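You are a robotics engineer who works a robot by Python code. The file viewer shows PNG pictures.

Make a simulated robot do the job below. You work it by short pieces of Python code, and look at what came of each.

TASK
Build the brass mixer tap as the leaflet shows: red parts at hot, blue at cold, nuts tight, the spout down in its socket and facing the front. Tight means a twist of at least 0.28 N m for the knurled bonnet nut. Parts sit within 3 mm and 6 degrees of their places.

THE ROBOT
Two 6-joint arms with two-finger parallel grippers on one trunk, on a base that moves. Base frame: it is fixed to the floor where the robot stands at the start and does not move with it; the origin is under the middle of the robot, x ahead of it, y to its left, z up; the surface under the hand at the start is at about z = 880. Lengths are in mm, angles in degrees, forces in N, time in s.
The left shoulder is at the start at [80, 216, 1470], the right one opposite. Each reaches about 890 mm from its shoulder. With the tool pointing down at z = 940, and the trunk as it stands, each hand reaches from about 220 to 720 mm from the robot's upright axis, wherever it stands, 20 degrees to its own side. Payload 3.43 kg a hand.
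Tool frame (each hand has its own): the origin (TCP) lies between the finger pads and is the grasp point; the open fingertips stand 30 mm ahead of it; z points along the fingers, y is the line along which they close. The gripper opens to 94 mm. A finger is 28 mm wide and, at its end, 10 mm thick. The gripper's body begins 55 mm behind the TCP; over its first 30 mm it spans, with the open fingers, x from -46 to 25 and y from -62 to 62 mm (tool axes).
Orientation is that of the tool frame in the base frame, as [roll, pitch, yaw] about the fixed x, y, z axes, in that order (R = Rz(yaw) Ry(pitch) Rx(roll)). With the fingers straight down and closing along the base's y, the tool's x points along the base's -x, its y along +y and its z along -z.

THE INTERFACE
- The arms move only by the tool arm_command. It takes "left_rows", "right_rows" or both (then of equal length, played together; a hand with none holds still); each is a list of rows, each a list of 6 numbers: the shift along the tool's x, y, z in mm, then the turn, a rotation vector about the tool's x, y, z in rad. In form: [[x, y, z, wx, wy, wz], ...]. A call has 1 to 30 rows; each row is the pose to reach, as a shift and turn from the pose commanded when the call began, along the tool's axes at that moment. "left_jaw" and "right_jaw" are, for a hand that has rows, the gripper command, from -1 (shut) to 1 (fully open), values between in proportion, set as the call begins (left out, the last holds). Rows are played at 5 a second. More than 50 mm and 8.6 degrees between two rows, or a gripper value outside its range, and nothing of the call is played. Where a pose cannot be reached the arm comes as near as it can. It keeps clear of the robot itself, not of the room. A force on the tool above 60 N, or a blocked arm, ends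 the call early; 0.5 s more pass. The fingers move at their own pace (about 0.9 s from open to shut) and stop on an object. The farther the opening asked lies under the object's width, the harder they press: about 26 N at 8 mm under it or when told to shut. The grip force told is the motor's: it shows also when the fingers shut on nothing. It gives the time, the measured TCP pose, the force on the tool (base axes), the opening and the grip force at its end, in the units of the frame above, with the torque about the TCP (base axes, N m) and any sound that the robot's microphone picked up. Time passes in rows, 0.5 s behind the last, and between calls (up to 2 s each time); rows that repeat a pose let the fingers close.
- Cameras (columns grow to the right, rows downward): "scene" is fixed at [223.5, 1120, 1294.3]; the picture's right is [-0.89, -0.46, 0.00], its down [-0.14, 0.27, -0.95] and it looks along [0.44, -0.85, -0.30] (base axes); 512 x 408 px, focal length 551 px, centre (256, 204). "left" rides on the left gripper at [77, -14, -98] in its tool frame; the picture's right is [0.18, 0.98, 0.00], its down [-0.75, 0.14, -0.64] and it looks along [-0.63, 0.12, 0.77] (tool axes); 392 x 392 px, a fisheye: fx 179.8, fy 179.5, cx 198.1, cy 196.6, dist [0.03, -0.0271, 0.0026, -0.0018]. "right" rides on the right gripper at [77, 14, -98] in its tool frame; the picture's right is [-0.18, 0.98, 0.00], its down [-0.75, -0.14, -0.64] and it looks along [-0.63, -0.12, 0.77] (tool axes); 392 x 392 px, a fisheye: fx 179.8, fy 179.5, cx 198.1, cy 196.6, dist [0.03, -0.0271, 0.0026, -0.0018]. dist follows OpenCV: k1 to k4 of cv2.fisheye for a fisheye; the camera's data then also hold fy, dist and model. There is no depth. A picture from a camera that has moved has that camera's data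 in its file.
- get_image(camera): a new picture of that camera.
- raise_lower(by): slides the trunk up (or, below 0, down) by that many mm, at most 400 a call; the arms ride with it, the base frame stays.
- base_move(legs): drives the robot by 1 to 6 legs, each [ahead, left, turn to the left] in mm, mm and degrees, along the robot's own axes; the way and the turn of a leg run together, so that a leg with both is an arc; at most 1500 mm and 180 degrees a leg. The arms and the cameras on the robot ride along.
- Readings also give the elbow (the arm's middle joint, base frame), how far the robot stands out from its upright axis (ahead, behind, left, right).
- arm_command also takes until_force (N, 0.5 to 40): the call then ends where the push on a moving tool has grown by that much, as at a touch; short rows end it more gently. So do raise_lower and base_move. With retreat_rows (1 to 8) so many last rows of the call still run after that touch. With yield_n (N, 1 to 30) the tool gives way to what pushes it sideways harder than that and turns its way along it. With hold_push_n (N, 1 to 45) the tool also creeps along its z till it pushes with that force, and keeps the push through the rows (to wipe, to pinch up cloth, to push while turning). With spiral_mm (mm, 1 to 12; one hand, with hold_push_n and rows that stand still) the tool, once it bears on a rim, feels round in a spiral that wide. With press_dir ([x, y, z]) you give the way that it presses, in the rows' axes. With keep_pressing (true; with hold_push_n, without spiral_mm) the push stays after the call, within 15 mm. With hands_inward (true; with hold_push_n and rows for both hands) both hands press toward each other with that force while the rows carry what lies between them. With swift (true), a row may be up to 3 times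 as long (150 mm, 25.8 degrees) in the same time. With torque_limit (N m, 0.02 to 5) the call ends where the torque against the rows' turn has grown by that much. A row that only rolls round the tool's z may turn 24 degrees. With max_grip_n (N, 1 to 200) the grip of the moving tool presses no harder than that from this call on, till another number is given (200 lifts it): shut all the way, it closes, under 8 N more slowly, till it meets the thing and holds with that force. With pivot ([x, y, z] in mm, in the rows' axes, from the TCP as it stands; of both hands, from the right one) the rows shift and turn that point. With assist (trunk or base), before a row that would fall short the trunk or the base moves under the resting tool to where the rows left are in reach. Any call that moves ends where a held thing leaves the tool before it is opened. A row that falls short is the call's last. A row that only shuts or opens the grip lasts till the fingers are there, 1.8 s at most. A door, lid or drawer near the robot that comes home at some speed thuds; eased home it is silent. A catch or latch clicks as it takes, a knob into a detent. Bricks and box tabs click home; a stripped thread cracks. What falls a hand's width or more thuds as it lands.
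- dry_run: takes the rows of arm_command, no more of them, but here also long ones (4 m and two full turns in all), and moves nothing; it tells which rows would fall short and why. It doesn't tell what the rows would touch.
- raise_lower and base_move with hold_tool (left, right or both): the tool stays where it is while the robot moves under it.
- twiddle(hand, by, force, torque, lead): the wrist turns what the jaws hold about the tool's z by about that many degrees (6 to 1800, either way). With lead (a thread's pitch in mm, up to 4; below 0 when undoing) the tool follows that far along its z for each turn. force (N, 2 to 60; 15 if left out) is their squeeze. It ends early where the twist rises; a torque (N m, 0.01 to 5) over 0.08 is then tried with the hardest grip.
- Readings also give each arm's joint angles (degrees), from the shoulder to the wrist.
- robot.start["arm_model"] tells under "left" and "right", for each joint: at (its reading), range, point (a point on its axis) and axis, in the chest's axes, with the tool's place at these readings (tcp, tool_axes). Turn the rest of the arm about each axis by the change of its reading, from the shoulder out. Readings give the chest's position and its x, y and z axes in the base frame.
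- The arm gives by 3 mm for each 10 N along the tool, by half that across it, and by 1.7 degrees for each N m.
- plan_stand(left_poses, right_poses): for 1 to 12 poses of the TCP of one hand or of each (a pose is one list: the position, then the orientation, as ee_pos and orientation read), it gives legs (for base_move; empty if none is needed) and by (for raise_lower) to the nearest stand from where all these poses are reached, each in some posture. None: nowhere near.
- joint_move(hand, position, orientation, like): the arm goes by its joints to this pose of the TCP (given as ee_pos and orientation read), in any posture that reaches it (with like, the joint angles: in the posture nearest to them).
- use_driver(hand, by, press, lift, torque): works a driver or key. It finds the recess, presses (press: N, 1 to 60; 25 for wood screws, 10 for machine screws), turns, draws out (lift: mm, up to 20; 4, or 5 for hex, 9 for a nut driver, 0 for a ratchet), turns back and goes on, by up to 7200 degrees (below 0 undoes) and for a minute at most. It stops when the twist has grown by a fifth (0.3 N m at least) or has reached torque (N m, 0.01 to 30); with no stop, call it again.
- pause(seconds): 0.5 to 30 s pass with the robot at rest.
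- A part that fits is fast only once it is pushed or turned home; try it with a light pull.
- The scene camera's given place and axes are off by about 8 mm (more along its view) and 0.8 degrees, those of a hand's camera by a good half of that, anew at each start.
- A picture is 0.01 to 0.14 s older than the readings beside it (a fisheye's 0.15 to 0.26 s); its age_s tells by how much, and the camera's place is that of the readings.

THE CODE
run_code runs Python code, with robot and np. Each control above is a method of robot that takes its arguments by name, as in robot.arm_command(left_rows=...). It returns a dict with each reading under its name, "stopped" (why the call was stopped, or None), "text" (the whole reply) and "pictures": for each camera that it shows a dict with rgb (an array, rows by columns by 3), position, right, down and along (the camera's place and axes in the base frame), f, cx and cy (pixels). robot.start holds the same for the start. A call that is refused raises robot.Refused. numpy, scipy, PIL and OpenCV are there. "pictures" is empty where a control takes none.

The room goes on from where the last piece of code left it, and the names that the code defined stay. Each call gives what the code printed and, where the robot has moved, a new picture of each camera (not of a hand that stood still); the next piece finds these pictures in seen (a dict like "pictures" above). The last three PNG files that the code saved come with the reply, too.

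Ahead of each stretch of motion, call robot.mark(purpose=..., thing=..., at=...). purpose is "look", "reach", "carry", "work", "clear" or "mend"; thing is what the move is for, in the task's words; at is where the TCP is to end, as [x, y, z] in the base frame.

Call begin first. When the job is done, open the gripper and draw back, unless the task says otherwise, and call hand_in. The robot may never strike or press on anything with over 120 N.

Request:
begin()

```text
The code runs in /workdir/runs/start0.
time: 0.0
left_ee_pos: [473.6, 389.6, 999.6]
left_orientation: [180.0, 0.0, -180.0]
left_ft_force: [-0.8, 0.4, -0.5]
left_ft_torque: [0.02, 0.01, 0.02]
left_grip_width: 93.6
left_grip_force: 0.0
left_joint angles: [24.0, 13.3, 0.0, 97.6, 0.0, -110.9, -24.0]
left_elbow: [190.9, 264.3, 1124.7]
right_ee_pos: [661.8, -48.3, 1160.5]
right_orientation: [180.0, 0.0, 180.0]
right_ft_force: [-0.7, -0.4, -0.3]
right_ft_torque: [-0.02, -0.02, -0.01]
right_grip_width: 93.9
right_grip_force: 0.1
right_joint angles: [-16.0, 49.9, 0.0, 65.1, 0.0, -115.0, 16.0]
right_elbow: [370.2, -132.2, 1265.4]
trunk travel left (down, up): [-802.0, 38.0]
robot x, y, heading: [0.2, 2.4, 0.1]
stands out: [710.0, 332.0, 452.0, 304.0]
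chest position: [0.9, 0.2, 1469.1]
chest axes: [[1.0, 0.0, -0.0003], [0.0, 1.0, -0.0001], [0.0003, 0.0001, 1.0]]
at 0 s; pictures: scene, right, left
```

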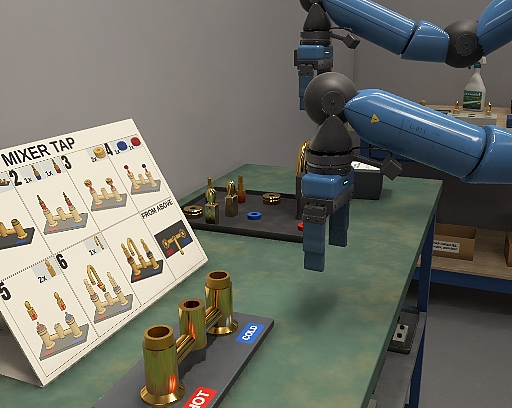

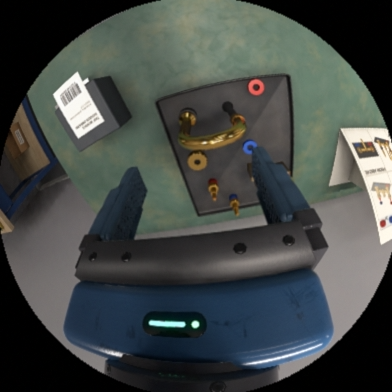

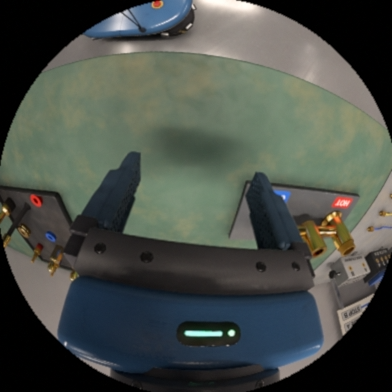

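```python
import cv2, json
from PIL import Image
S=robot.start
print(S.keys())
for k,p in S['pictures'].items():
    print(k,{a:(b if a!='rgb' else b.shape) for a,b in p.items()})
print(S['arm_model'])
def up(img,box,s,name):
    x0,y0,x1,y1=box
    im=Image.fromarray(img[y0:y1,x0:x1]).resize((int((x1-x0)*s),int((y1-y0)*s)),Image.LANCZOS)
    im.save(name)
sc=S['pictures']['scene']['rgb']
up(sc,(0,110,220,400),4.5,'a.png')
up(sc,(160,130,400,260),5,'b.png')
up(S['pictures']['right']['rgb'],(140,60,310,230),6,'c.png')
```

```text
dict_keys(['stopped', 'text', 'time', 'left_ee_pos', 'left_orientation', 'left_ft_force', 'left_ft_torque', 'left_grip_width', 'left_grip_force', 'left_joint angles', 'left_elbow', 'right_ee_pos', 'right_orientation', 'right_ft_force', 'right_ft_torque', 'right_grip_width', 'right_grip_force', 'right_joint angles', 'right_elbow', 'trunk travel left (down, up)', 'robot x, y, heading', 'stands out', 'chest position', 'chest axes', 'pictures', 'arm_model'])
scene {'position': array([ 223.5, 1120. , 1294.3]), 'right': array([-0.8893, -0.4573,  0.    ]), 'down': array([-0.1373,  0.267 , -0.9539]), 'along': array([ 0.4362, -0.8483, -0.3003]), 'f': 551.4, 'cx': 256.0, 'cy': 204.0, 'age_s': 0.104, 'rgb': (408, 512, 3)}
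right {'position': array([ 584.2,  -33.8, 1259.1]), 'right': array([ 0.1854,  0.9826, -0.0014]), 'down': array([ 0.7539, -0.1413,  0.6417]), 'along': array([ 0.6303, -0.1201, -0.767 ]), 'f': 179.8, 'cx': 198.1, 'cy': 196.6, 'fy': 179.5, 'dist': array([ 0.03  , -0.0271,  0.0026, -0.0018]), 'model': 'fisheye', 'age_s': 0.167, 'rgb': (392, 392, 3)}
left {'position': array([ 396.2,  376. , 1096.9]), 'right': array([-1.842e-01,  9.829e-01, -8.000e-04]), 'down': array([0.7547, 0.142 , 0.6406]), 'along': array([ 0.6297,  0.1175, -0.7679]), 'f': 179.8, 'cx': 198.1, 'cy': 196.6, 'fy': 179.5, 'dist': array([ 0.03  , -0.0271,  0.0026, -0.0018]), 'model': 'fisheye', 'age_s': 0.242, 'rgb': (392, 392, 3)}
{'left': {'at': [23.98, 13.35, 0.0, 97.57, 0.0, -110.92, -23.98], 'range': [[-107.0, 107.0], [-66.0, 124.0], [0.0, 0.0], [2.0, 147.0], [-164.0, 164.0], [-115.0, 115.0], [-172.0, 172.0]], 'point': [[79.6, 215.5, 102.1], [79.6, 215.5, 0.2], [102.6, 225.7, -105.5], [189.1, 264.2, -343.8], [287.9, 308.1, -342.1], [472.1, 390.1, -264.9], [472.2, 390.1, -334.9]], 'axis': [[-0.0003, -0.0001, 1.0], [0.4063, -0.9137, 0.0], [0.0, 0.0, 0.0], [0.4063, -0.9137, 0.0], [-0.8534, -0.3795, -0.3574], [0.4064, -0.9137, 0.0], [-0.0003, -0.0001, 1.0]], 'slides': [False, False, False, False, False, False, False], 'tcp': [472.2, 390.1, -469.9], 'tool_axes': [[-1.0, 0.0, -0.0003], [0.0, 1.0, 0.0001], [0.0003, 0.0001, -1.0]]}, 'right': {'at': [-15.97, 49.94, 0.0, 65.11, 0.0, -115.04, 15.97], 'range': [[-107.0, 107.0], [-66.0, 124.0], [0.0, 0.0], [2.0, 147.0], [-164.0, 164.0], [-115.0, 115.0], [-172.0, 172.0]], 'point': [[79.6, -215.7, 102.1], [79.6, -215.7, 0.2], [159.6, -192.8, -69.7], [369.2, -132.9, -204.7], [472.8, -103.2, -195.1], [660.9, -49.4, -103.7], [660.9, -49.4, -173.7]], 'axis': [[0.0003, 0.0001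, -1.0], [0.2751, -0.9614, 0.0], [0.0, 0.0, 0.0], [0.2751, -0.9614, 0.0], [0.8709, 0.2492, 0.4235], [0.2751, -0.9614, 0.0001], [0.0003, 0.0, -1.0]], 'slides': [False, False, False, False, False, False, False], 'tcp': [660.9, -49.4, -308.7], 'tool_axes': [[-1.0, 0.0, -0.0003], [0.0, 1.0, 0.0], [0.0003, 0.0, -1.0]]}}
at 0 s; pictures: a.png, b.png, c.png
```

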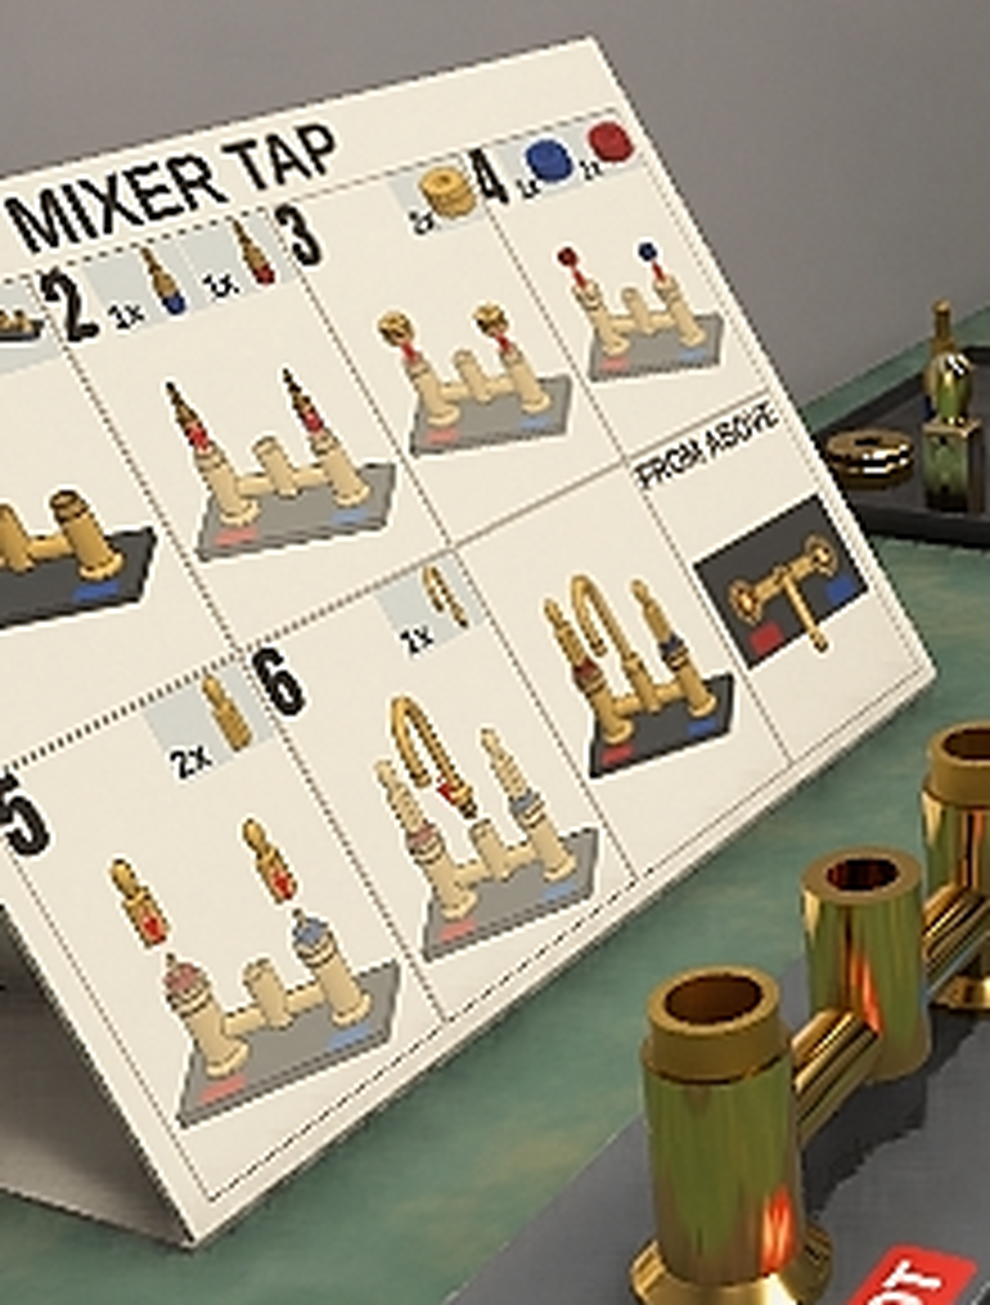

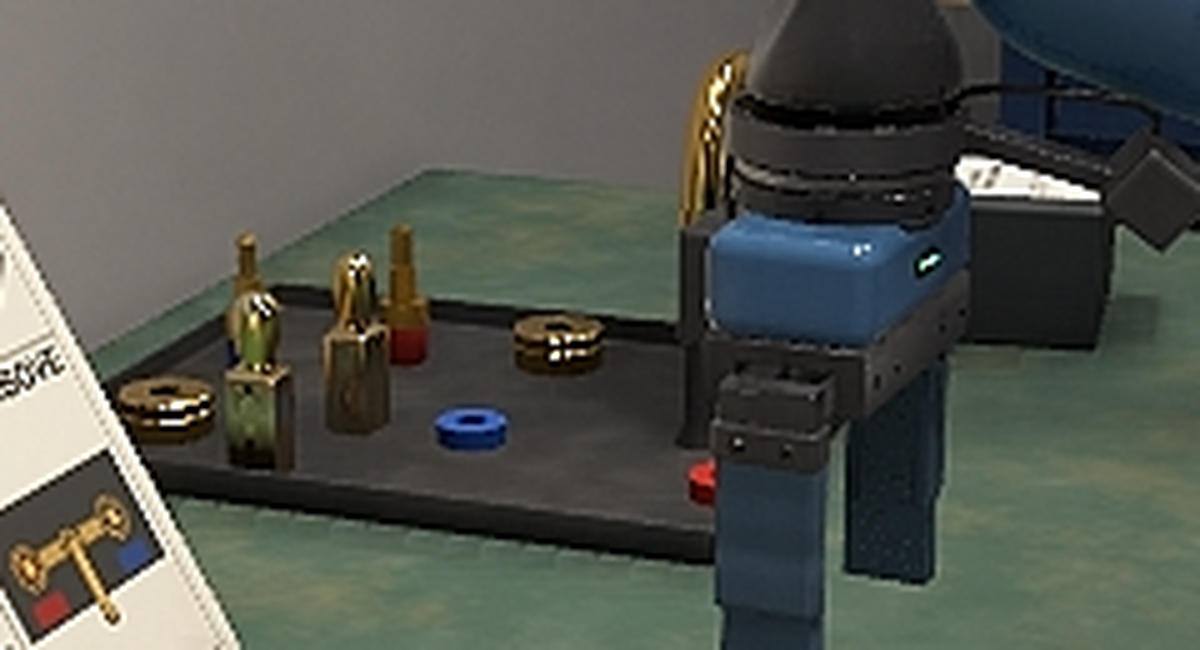

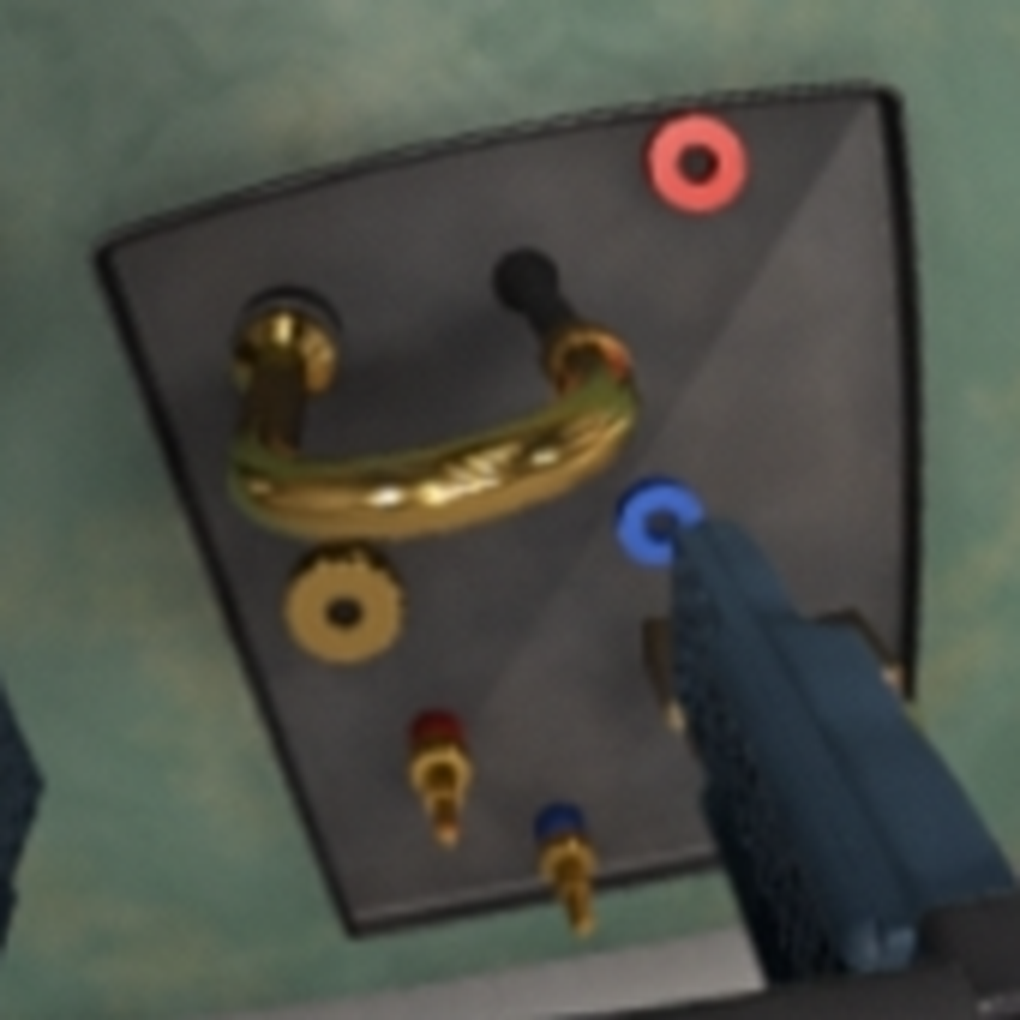

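```python
from scipy.spatial.transform import Rotation as Rot
def ray(p,u,v):
    if p.get('model')=='fisheye':
        K=np.array([[p['f'],0,p['cx']],[0,p['fy'],p['cy']],[0,0,1.]])
        xd=(u-p['cx'])/p['f']; yd=(v-p['cy'])/p['fy']; td=np.hypot(xd,yd); t=td; k=p['dist']
        for _ in range(20):
            t-= (t*(1+k[0]*t**2+k[1]*t**4+k[2]*t**6+k[3]*t**8)-td)/(1+3*k[0]*t**2+5*k[1]*t**4+7*k[2]*t**6+9*k[3]*t**8)
        s=np.sin(t)/max(td,1e-9); d=np.array([xd*s,yd*s,np.cos(t)])
    else:
        d=np.array([(u-p['cx'])/p['f'],(v-p['cy'])/p['f'],1.])
    w=d[0]*p['right']+d[1]*p['down']+d[2]*p['along']
    return w/np.linalg.norm(w)
def proj(p,X):
    X=np.asarray(X,float); D=X-p['position']
    x=D@p['right']; y=D@p['down']; z=D@p['along']
    if p.get('model')=='fisheye':
        r=np.hypot(x,y); t=np.arctan2(r,z); k=p['dist']
        td=t*(1+k[0]*t**2+k[1]*t**4+k[2]*t**6+k[3]*t**8)
        s=td/np.maximum(r,1e-9)
        return np.stack([p['cx']+p['f']*x*s,p['cy']+p['fy']*y*s],-1)
    return np.stack([p['cx']+p['f']*x/z,p['cy']+p['f']*y/z],-1)
def onz(p,u,v,z):
    d=ray(p,u,v); return p['position']+d*(z-p['position'][2])/d[2]
def tri(obs):
    A=np.zeros((3,3));b=np.zeros(3)
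    for p,u,v in obs:
        d=ray(p,u,v); M=np.eye(3)-np.outer(d,d); A+=M; b+=M@p['position']
    X=np.linalg.solve(A,b)
    return X,[np.round(proj(p,X)-[u,v],1) for p,u,v in obs]
def avg(cam,n=6):
    ims=[]
    for i in range(n):
        r=robot.get_image(camera=cam); p=r['pictures'][cam]; ims.append(p['rgb'].astype(float))
    p=dict(p); p['rgb']=np.clip(np.mean(ims,0)+.5,0,255).astype(np.uint8); return p
np.set_printoptions(precision=2,suppress=True)
from PIL import ImageDraw
def zoom(p,box,s,name,gamma=1.0,grid=10,pts=None):
    x0,y0,x1,y1=box
    img=p['rgb'] if isinstance(p,dict) else p
    a=img[y0:y1,x0:x1]
    a=(255*(a/255.)**gamma).astype(np.uint8)
    im=Image.fromarray(a).resize((int((x1-x0)*s),int((y1-y0)*s)),Image.BICUBIC)
    d=ImageDraw.Draw(im)
    if grid:
        for x in range((x0//grid+1)*grid,x1,grid):
            X=(x-x0+.5)*s; d.line([X,0,X,8],fill='white'); d.text((X+2,8),str(x),fill='yellow')
        for y in range((y0//grid+1)*grid,y1,grid):
            Y=(y-y0+.5)*s; d.line([0,Y,8,Y],fill='white'); d.text((10,Y-5),str(y),fill='yellow')
    if pts is not None:
        for u,v in np.asarray(pts).reshape(-1,2):
            X=(u-x0+.5)*s;Y=(v-y0+.5)*s; d.ellipse([X-1.2,Y-1.2,X+1.2,Y+1.2],fill='cyan')
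    im.save(name)
P0={c:avg(c,4) for c in ['scene','left','right']}
r=robot.get_image(camera='scene'); print(r['text'])
zoom(P0['scene'],(90,255,290,408),6,'a.png')
zoom(P0['left'],(220,160,392,300),7,'b.png')
zoom(P0['left'],(0,170,110,300),8,'c.png',gamma=.8)
```

```text
taken
at 0 s; pictures: a.png, b.png, c.png
```

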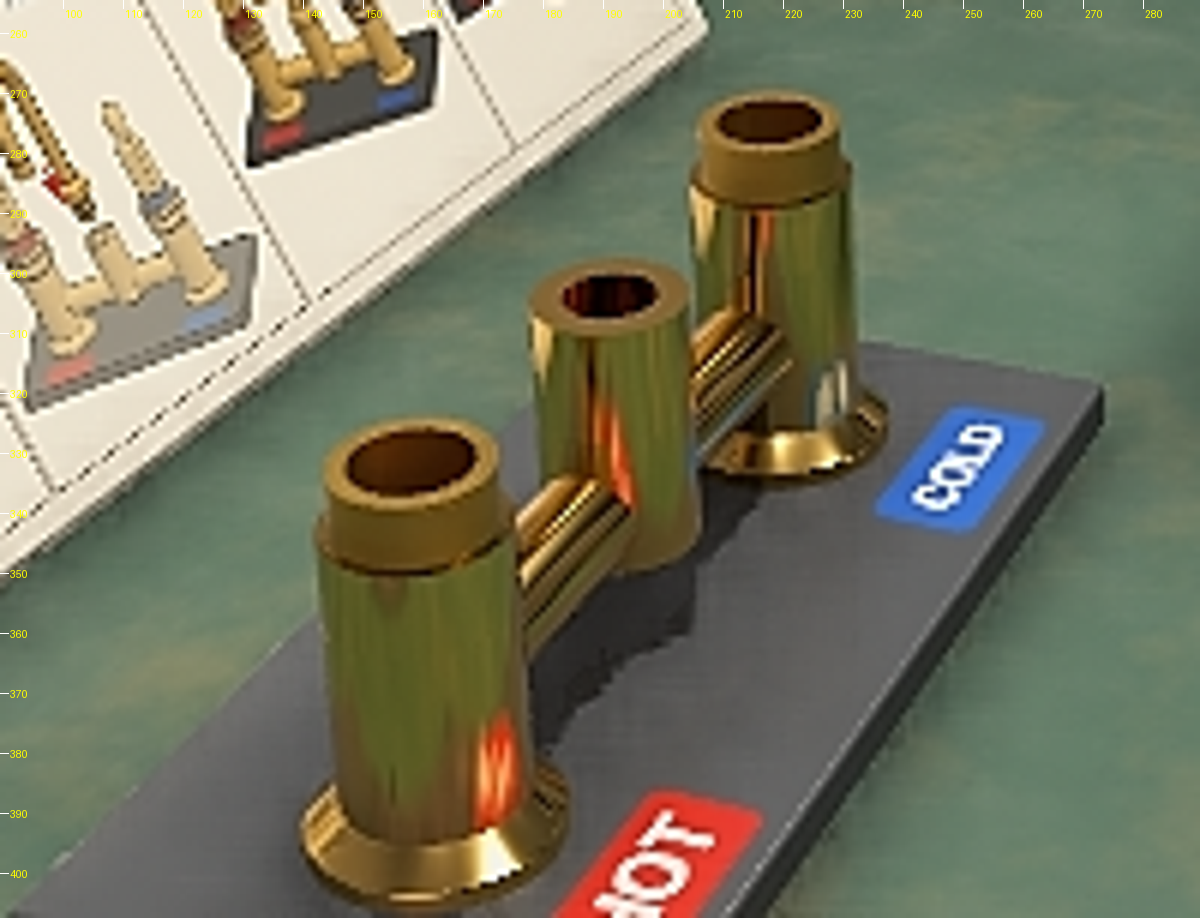

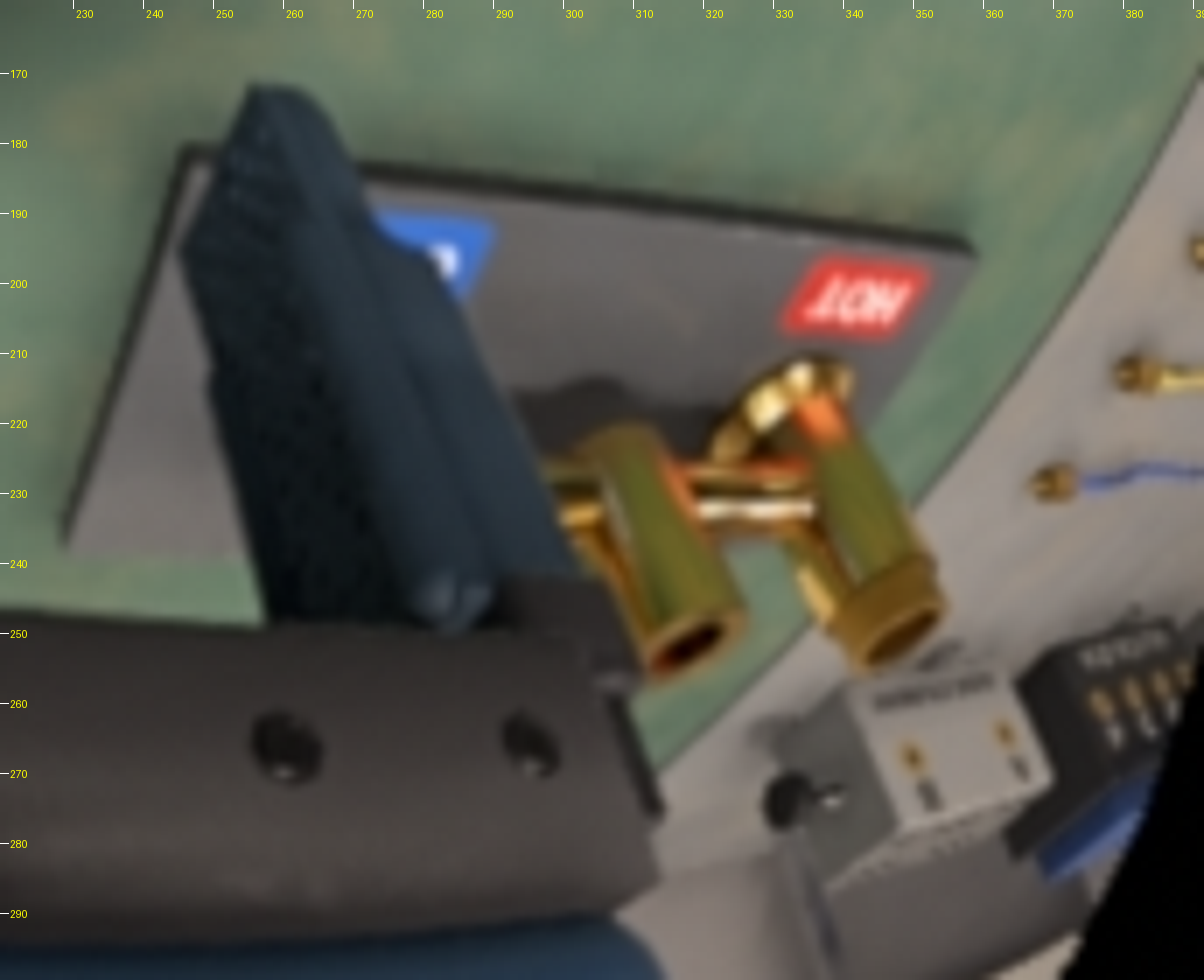

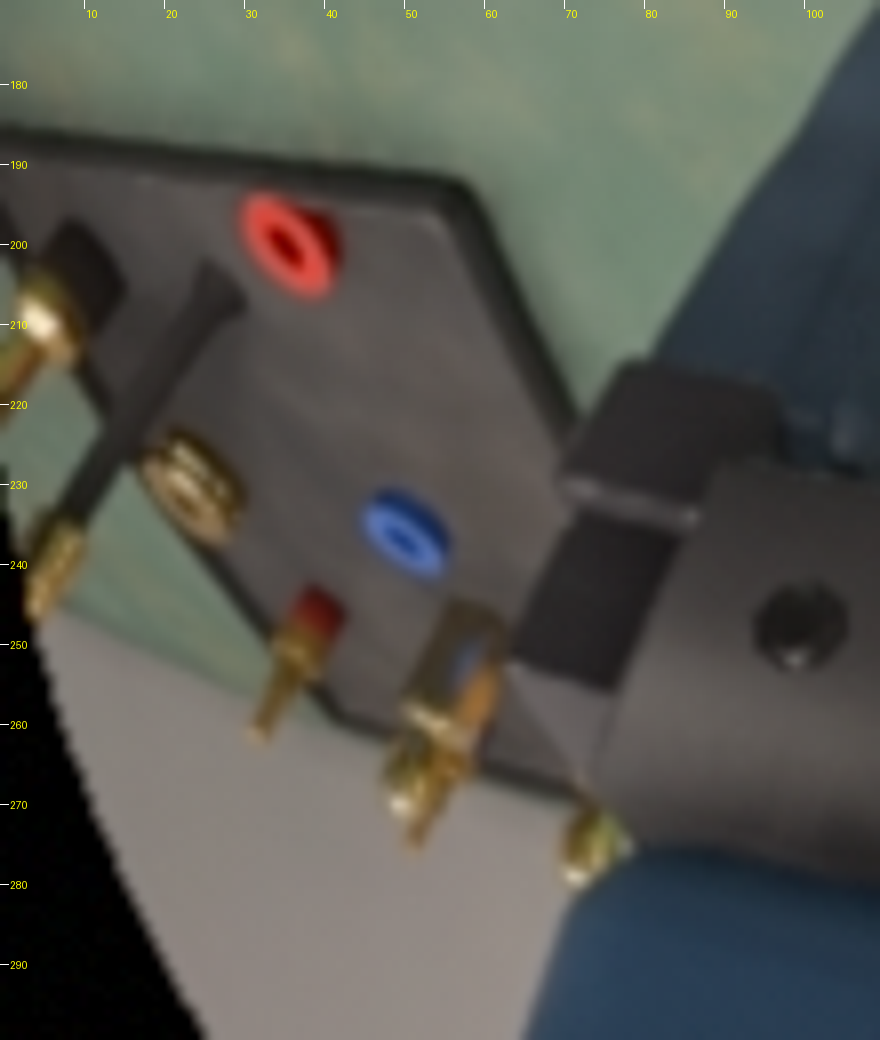

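```python
s,l,rr=P0['scene'],P0['left'],P0['right']
for n,o in dict(hot=[(s,158,331.3),(l,348.1,250.5)],mid=[(s,191,303.7),(l,317.8,251.9)],corner=[(s,273,318.8),(l,246.9,182)],
 bring=[(s,254.1,213.5),(rr,249.5,146.8),(l,49.9,237)],rring=[(rr,255.8,86.7),(l,35.4,200.1)],
 rtip=[(s,239.7,175.3),(rr,214.1,198.8),(l,31.8,261.5)],btip=[(s,208.8,177),(rr,236.8,214.5),(l,51.2,275)],
 nut1=[(s,271.4,194.5),(rr,196.8,161.5),(l,22.5,231.8)]).items():
    print(n,*tri(o))
print('cold',onz(s,217.8,274.8,985),onz(s,217.8,274.8,975))
print('nut2',onz(s,192.5,207.5,898))
print('h1',onz(s,231,213.5,884),'h2',onz(s,211.5,222,884))
print('spout base',onz(rr,187.5,117,900), 'post', onz(rr,227,106.5,884))
print('leaflet', onz(s,43,386,880),onz(s,208,259,880))
zoom(s,(170,160,310,245),8,'a.png',gamma=.8)
zoom(rr,(300,100,392,260),7,'b.png')
zoom(s,(0,130,130,270),8,'c.png')
```

```text
hot [570.19 686.03 974.87] [array([-0.5, -0.7]), array([ 0.1, -0.5])]
mid [578.65 607.11 969.75] [array([-0.2, -0.3]), array([ 0. , -0.3])]
corner [527.34 471.24 892.  ] [array([1.2, 1. ]), array([-0.2,  1.5])]
bring [770.98  51.94 891.35] [array([2.6, 1. ]), array([1.1, 2.7]), array([ 0.3, -0.3])]
rring [632.47  73.24 893.35] [array([0.8, 1.1]), array([-0.6, -1.1])]
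rtip [861.81 -47.02 948.23] [array([2.7, 0.9]), array([0.8, 2.8]), array([ 0.7, -0.3])]
btip [923.29   2.75 947.46] [array([1.9, 1.2]), array([0.4, 1.9]), array([0.6, 0. ])]
nut1 [784.66 -72.39 900.85] [array([3.1, 1.4]), array([1.2, 3. ]), array([0.3, 0.3])]
cold [574.79 547.66 985.  ] [586.15 529.15 975.  ]
nut2 [919.12  92.96 898.  ]
h1 [837.72  53.92 884.  ] h2 [846.78 126.34 884.  ]
spout base [672.12 -72.4  900.  ] post [667.32   9.97 884.  ]
leaflet [718.12 727.   880.  ] [747.25 300.87 880.  ]
at 0 s; pictures: a.png, b.png, c.png
```

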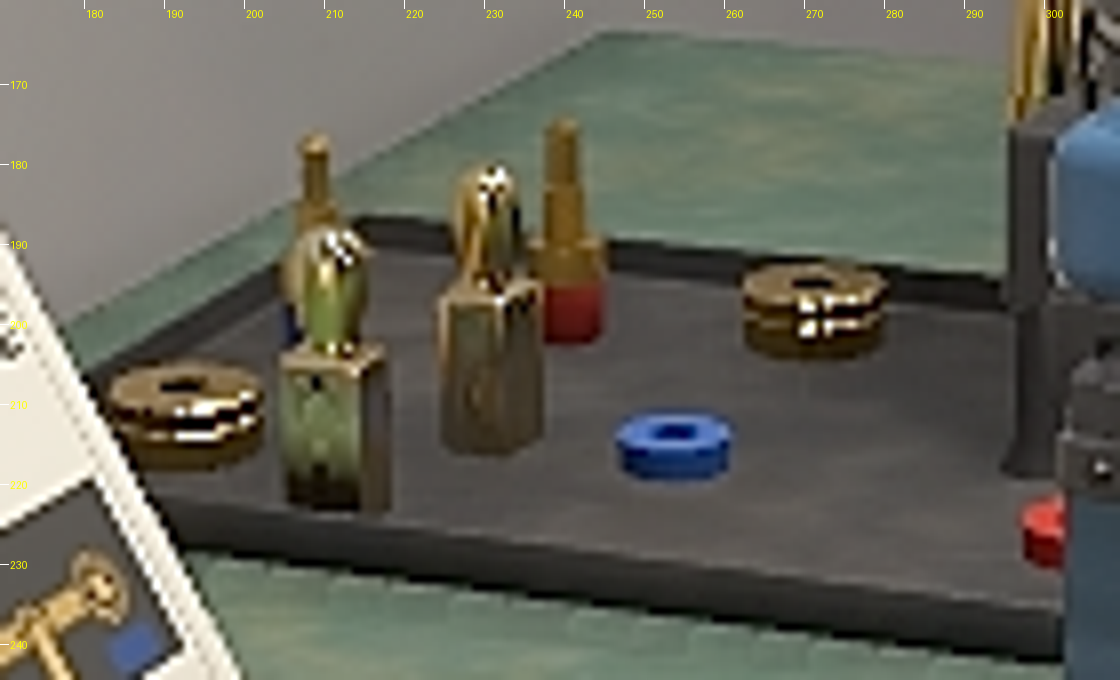

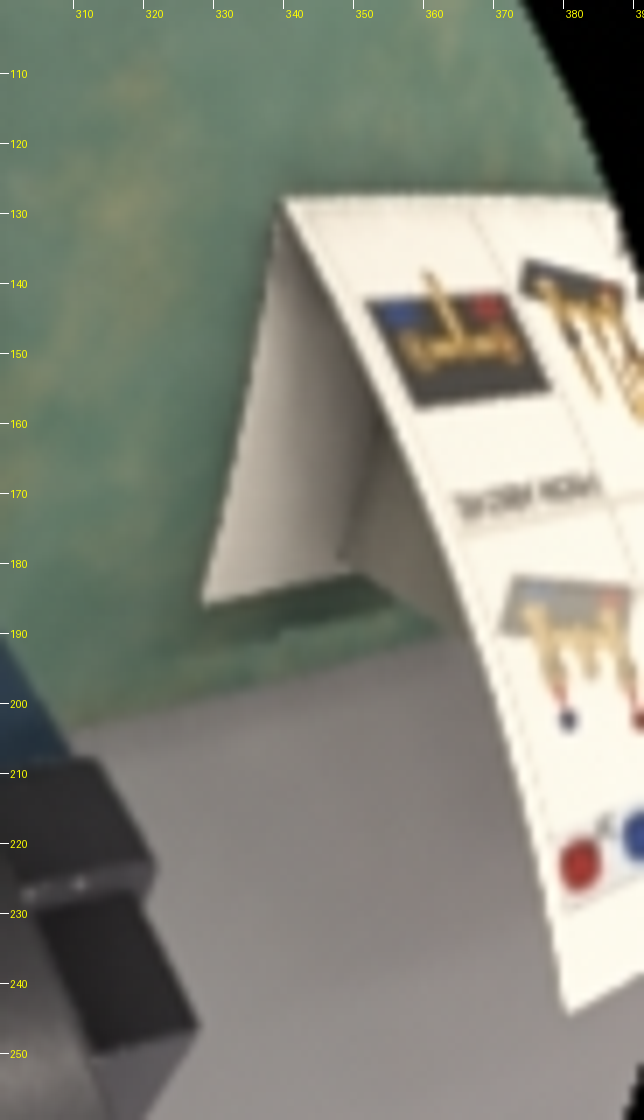

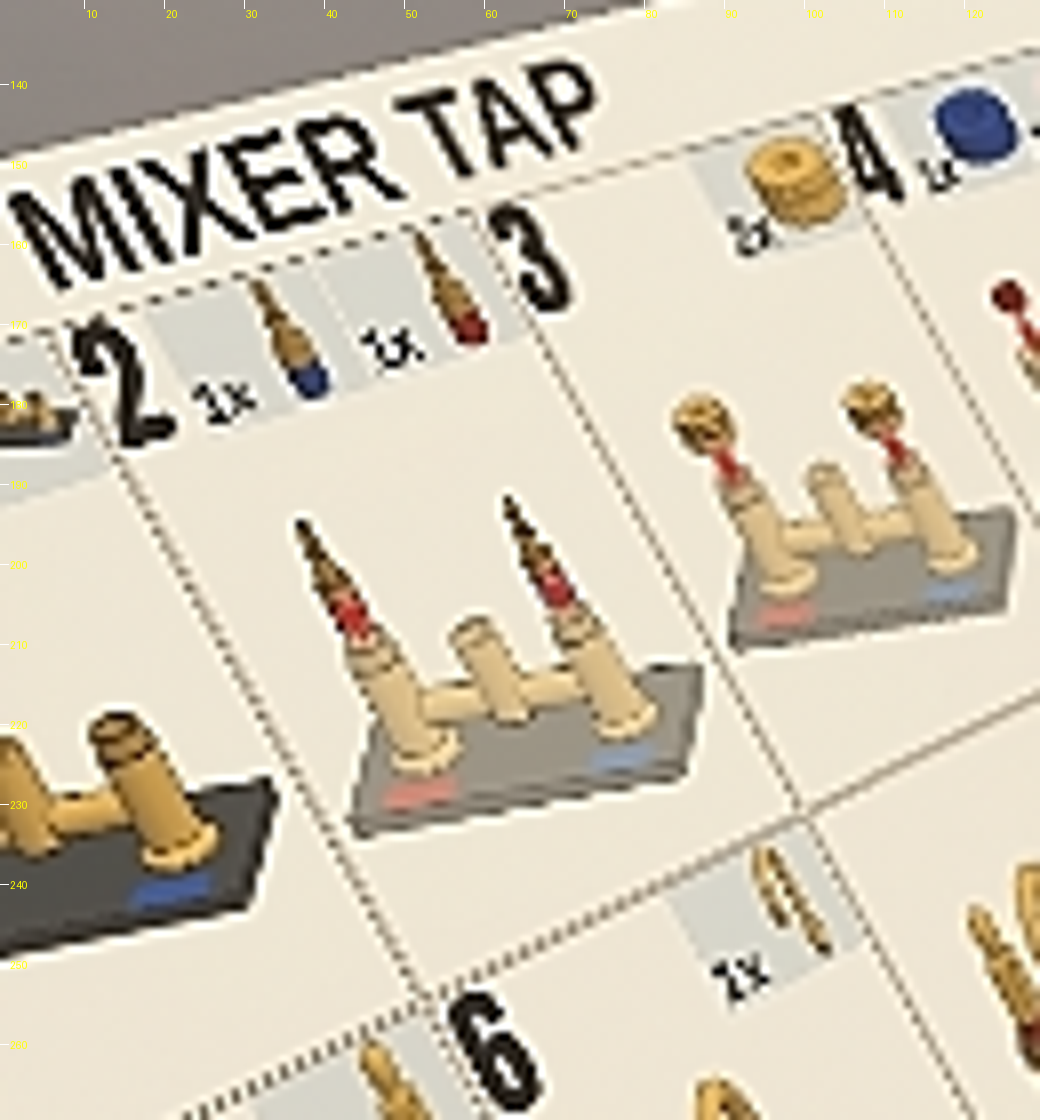

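```python
for u,v in [(60,62),(120,53),(200,53),(280,68),(350,105)]: print('edge L',onz(l,u,v,880))
for u,v in [(443,180),(400,300),(366,404)]: print('edge S',onz(s,u,v,880))
zoom(l,(40,0,300,110),4.5,'a.png',gamma=.8)
zoom(s,(340,160,512,408),4.5,'b.png',gamma=.6)
zoom(rr,(0,0,392,392),3,'c.png',gamma=.8,grid=20)
poses=[[862,-47,925,180,0,180],[923,3,925,180,0,180],[919,93,915,180,0,180],[785,-72,915,180,0,180],[570,686,1000,180,0,180],[586,529,1000,180,0,180],[570,686,1120,180,0,180],[632,73,915,180,0,180]]
print(robot.plan_stand(left_poses=poses)['text'])
print(robot.plan_stand(left_poses=poses[4:])['text'])
print(robot.plan_stand(right_poses=poses[:4])['text'])
```

```text
edge L [382.6  190.34 880.  ]
edge L [381.39 282.83 880.  ]
edge L [374.88 373.93 880.  ]
edge L [365.48 466.62 880.  ]
edge L [363.34 593.47 880.  ]
edge S [ 448.57 -505.    880.  ]
edge S [383.45 301.63 880.  ]
edge S [357.47 579.8  880.  ]
legs: None
by: None
legs: [[75.0, 75.0, 0.0]]
by: 0.0
legs: None
by: None
at 0 s; pictures: scene, a.png, b.png, c.png
```

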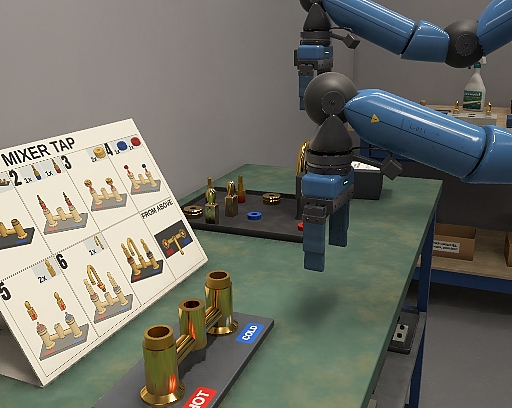

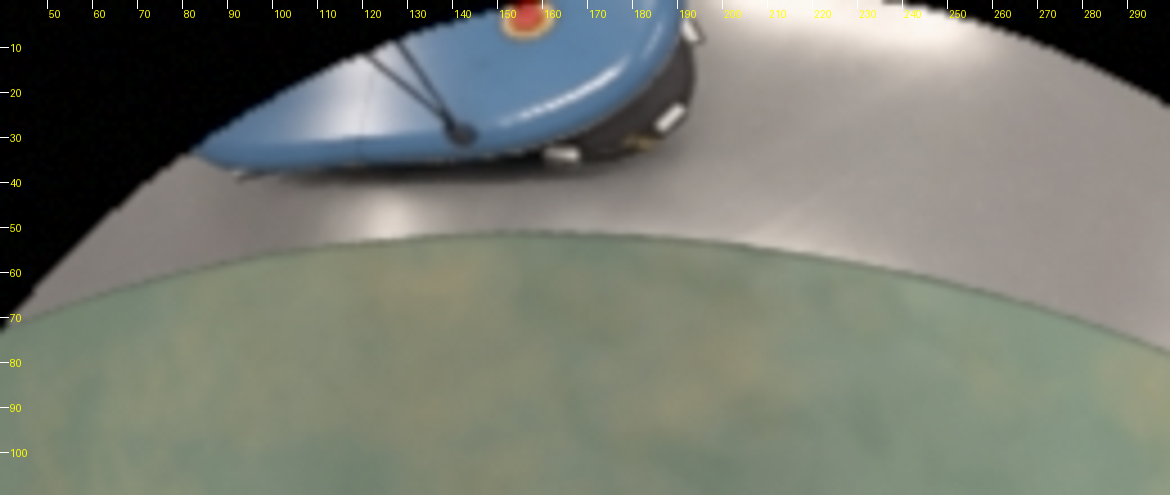

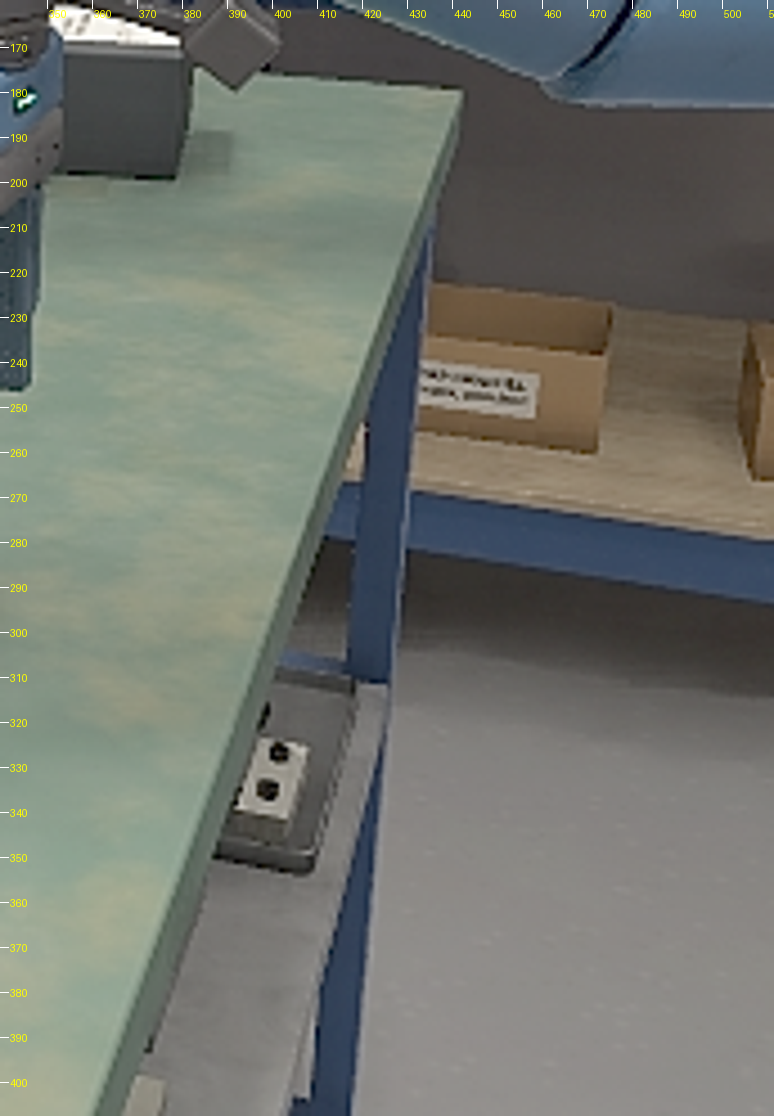

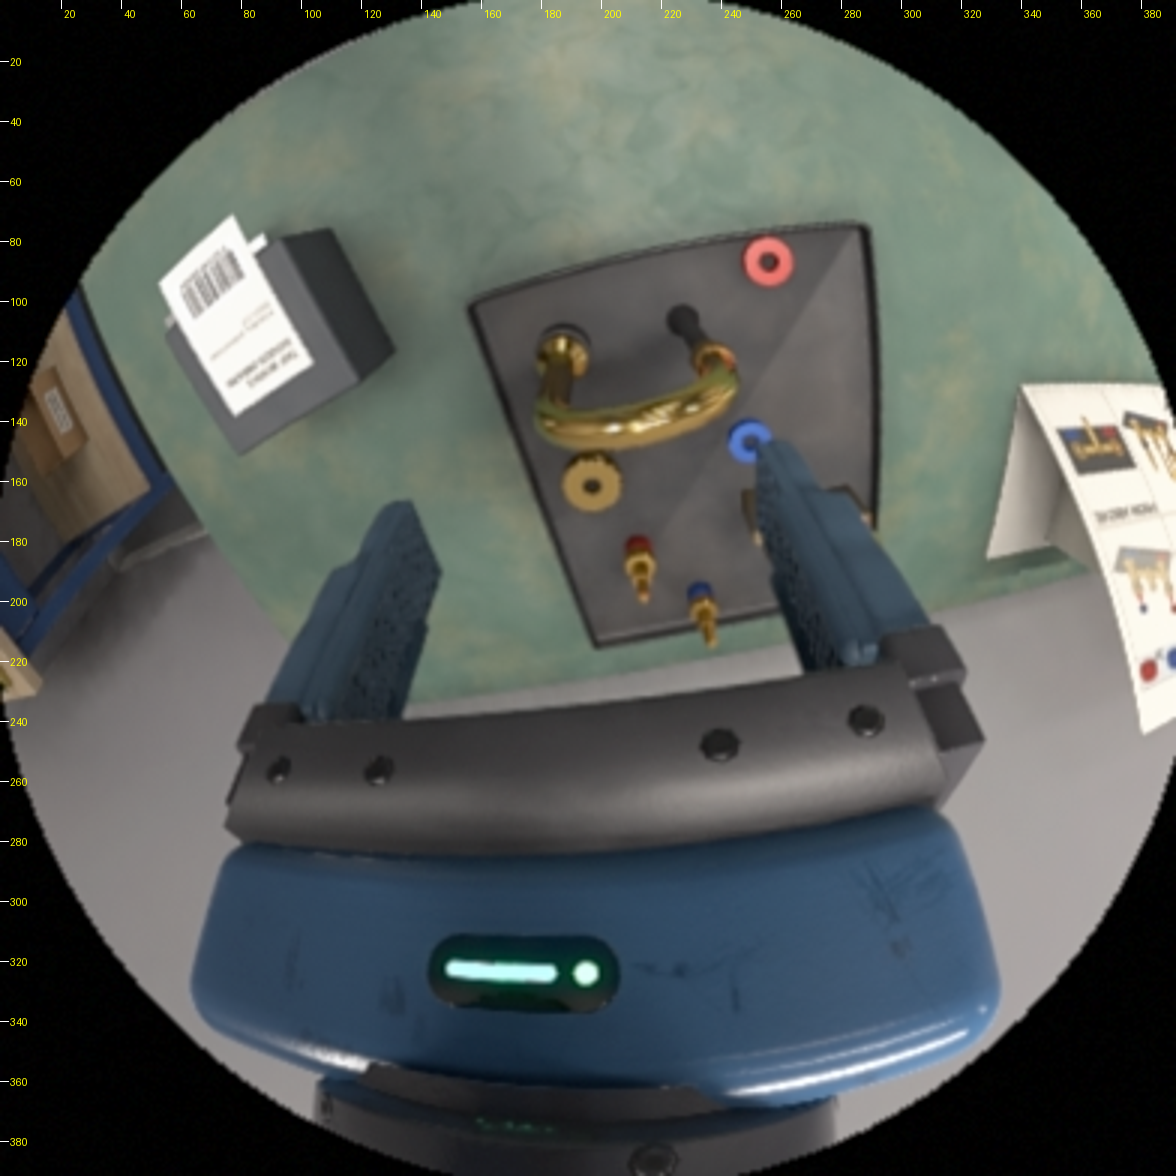

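```python
for p in poses[:4]:
    r=robot.plan_stand(left_poses=[p]); r2=robot.plan_stand(right_poses=[p]); print(p[:3],'L',r['legs'],r['by'],'R',r2['legs'],r2['by'])
r=robot.plan_stand(left_poses=[poses[1],poses[4]]); print(r['text'])
r=robot.plan_stand(left_poses=[poses[0],poses[4]]); print(r['text'])
for z in [200,250,300,350,400,450]: print(z,'shelf/leg',onz(s,425,311.5,z),onz(s,407,403,z))
for z in [0,100,200,250,300,350]: print(z,'base',onz(l,120,37,z),onz(l,160,33,z),onz(l,180,20,z),onz(l,190,3,z),onz(l,185,31,z),onz(l,194,15,z))
print('spout top',tri([(s,305,141.5),(rr,209,143)]))
print('leaflet top',tri([(s,131.5,118.5),(rr,380.5,244)]),tri([(s,207.5,259),(rr,339,127.5)]))
zoom(s,(280,120,380,240),8,'a.png',gamma=.7)
zoom(rr,(165,90,260,175),11,'b.png',gamma=.8)
```

```text
[862, -47, 925] L [[75.0, -75.0, 0.0], [0.0, 0.0, -60.0]] -100.0 R [[75.0, -150.0, 0.0], [0.0, 0.0, 60.0]] -200.0
[923, 3, 925] L None None R None None
[919, 93, 915] L None None R None None
[785, -72, 915] L [[75.0, -75.0, 0.0], [0.0, 0.0, -60.0]] -100.0 R [[75.0, -75.0, 0.0], [0.0, 0.0, 60.0]] -100.0
legs: None
by: None
legs: None
by: None
200 shelf/leg [ 531.51 -987.28  200.  ] [ 466.47 -369.21  200.  ]
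250 shelf/leg [ 517.43 -890.99  250.  ] [ 455.37 -301.17  250.  ]
300 shelf/leg [ 503.36 -794.71  300.  ] [ 444.27 -233.12  300.  ]
350 shelf/leg [ 489.29 -698.43  350.  ] [ 433.17 -165.08  350.  ]
400 shelf/leg [ 475.21 -602.14  400.  ] [422.07 -97.03 400.  ]
450 shelf/leg [ 461.14 -505.86  450.  ] [410.96 -28.99 450.  ]
0 base [ 214.44 -110.65    0.  ] [191.26 125.55   0.  ] [ 96.   219.85   0.  ] [-32.68 250.38   0.  ] [165.29 260.1    0.  ] [ 51.1  288.09   0.  ]
100 base [231.01 -66.29 100.  ] [209.94 148.38 100.  ] [123.37 234.08 100.  ] [  6.42 261.83 100.  ] [186.34 270.66 100.  ] [ 82.56 296.11 100.  ]
200 base [247.58 -21.92 200.  ] [228.62 171.21 200.  ] [150.74 248.32 200.  ] [ 45.51 273.29 200.  ] [207.39 281.23 200.  ] [114.02 304.12 200.  ]
250 base [255.86   0.26 250.  ] [237.97 182.63 250.  ] [164.42 255.44 250.  ] [ 65.06 279.01 250.  ] [217.92 286.51 250.  ] [129.75 308.13 250.  ]
300 base [264.15  22.45 300.  ] [247.31 194.05 300.  ] [178.11 262.55 300.  ] [ 84.61 284.74 300.  ] [228.44 291.8  300.  ] [145.48 312.13 300.  ]
350 base [272.43  44.63 350.  ] [256.65 205.46 350.  ] [191.79 269.67 350.  ] [104.16 290.46 350.  ] [238.97 297.08 350.  ] [161.21 316.14 350.  ]
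spout top (array([ 682.61,  -34.62, 1050.05]), [array([3.7, 1.6]), array([3.1, 6.4])])
leaflet top (array([ 892.06,  321.46, 1139.98]), [array([-0.1, -0.2]), array([-0.1, -0.2])]) (array([738.25, 309.18, 881.92]), [array([2.2, 1.5]), array([0.7, 1.8])])
at 0 s; pictures: scene, a.png, b.png
```

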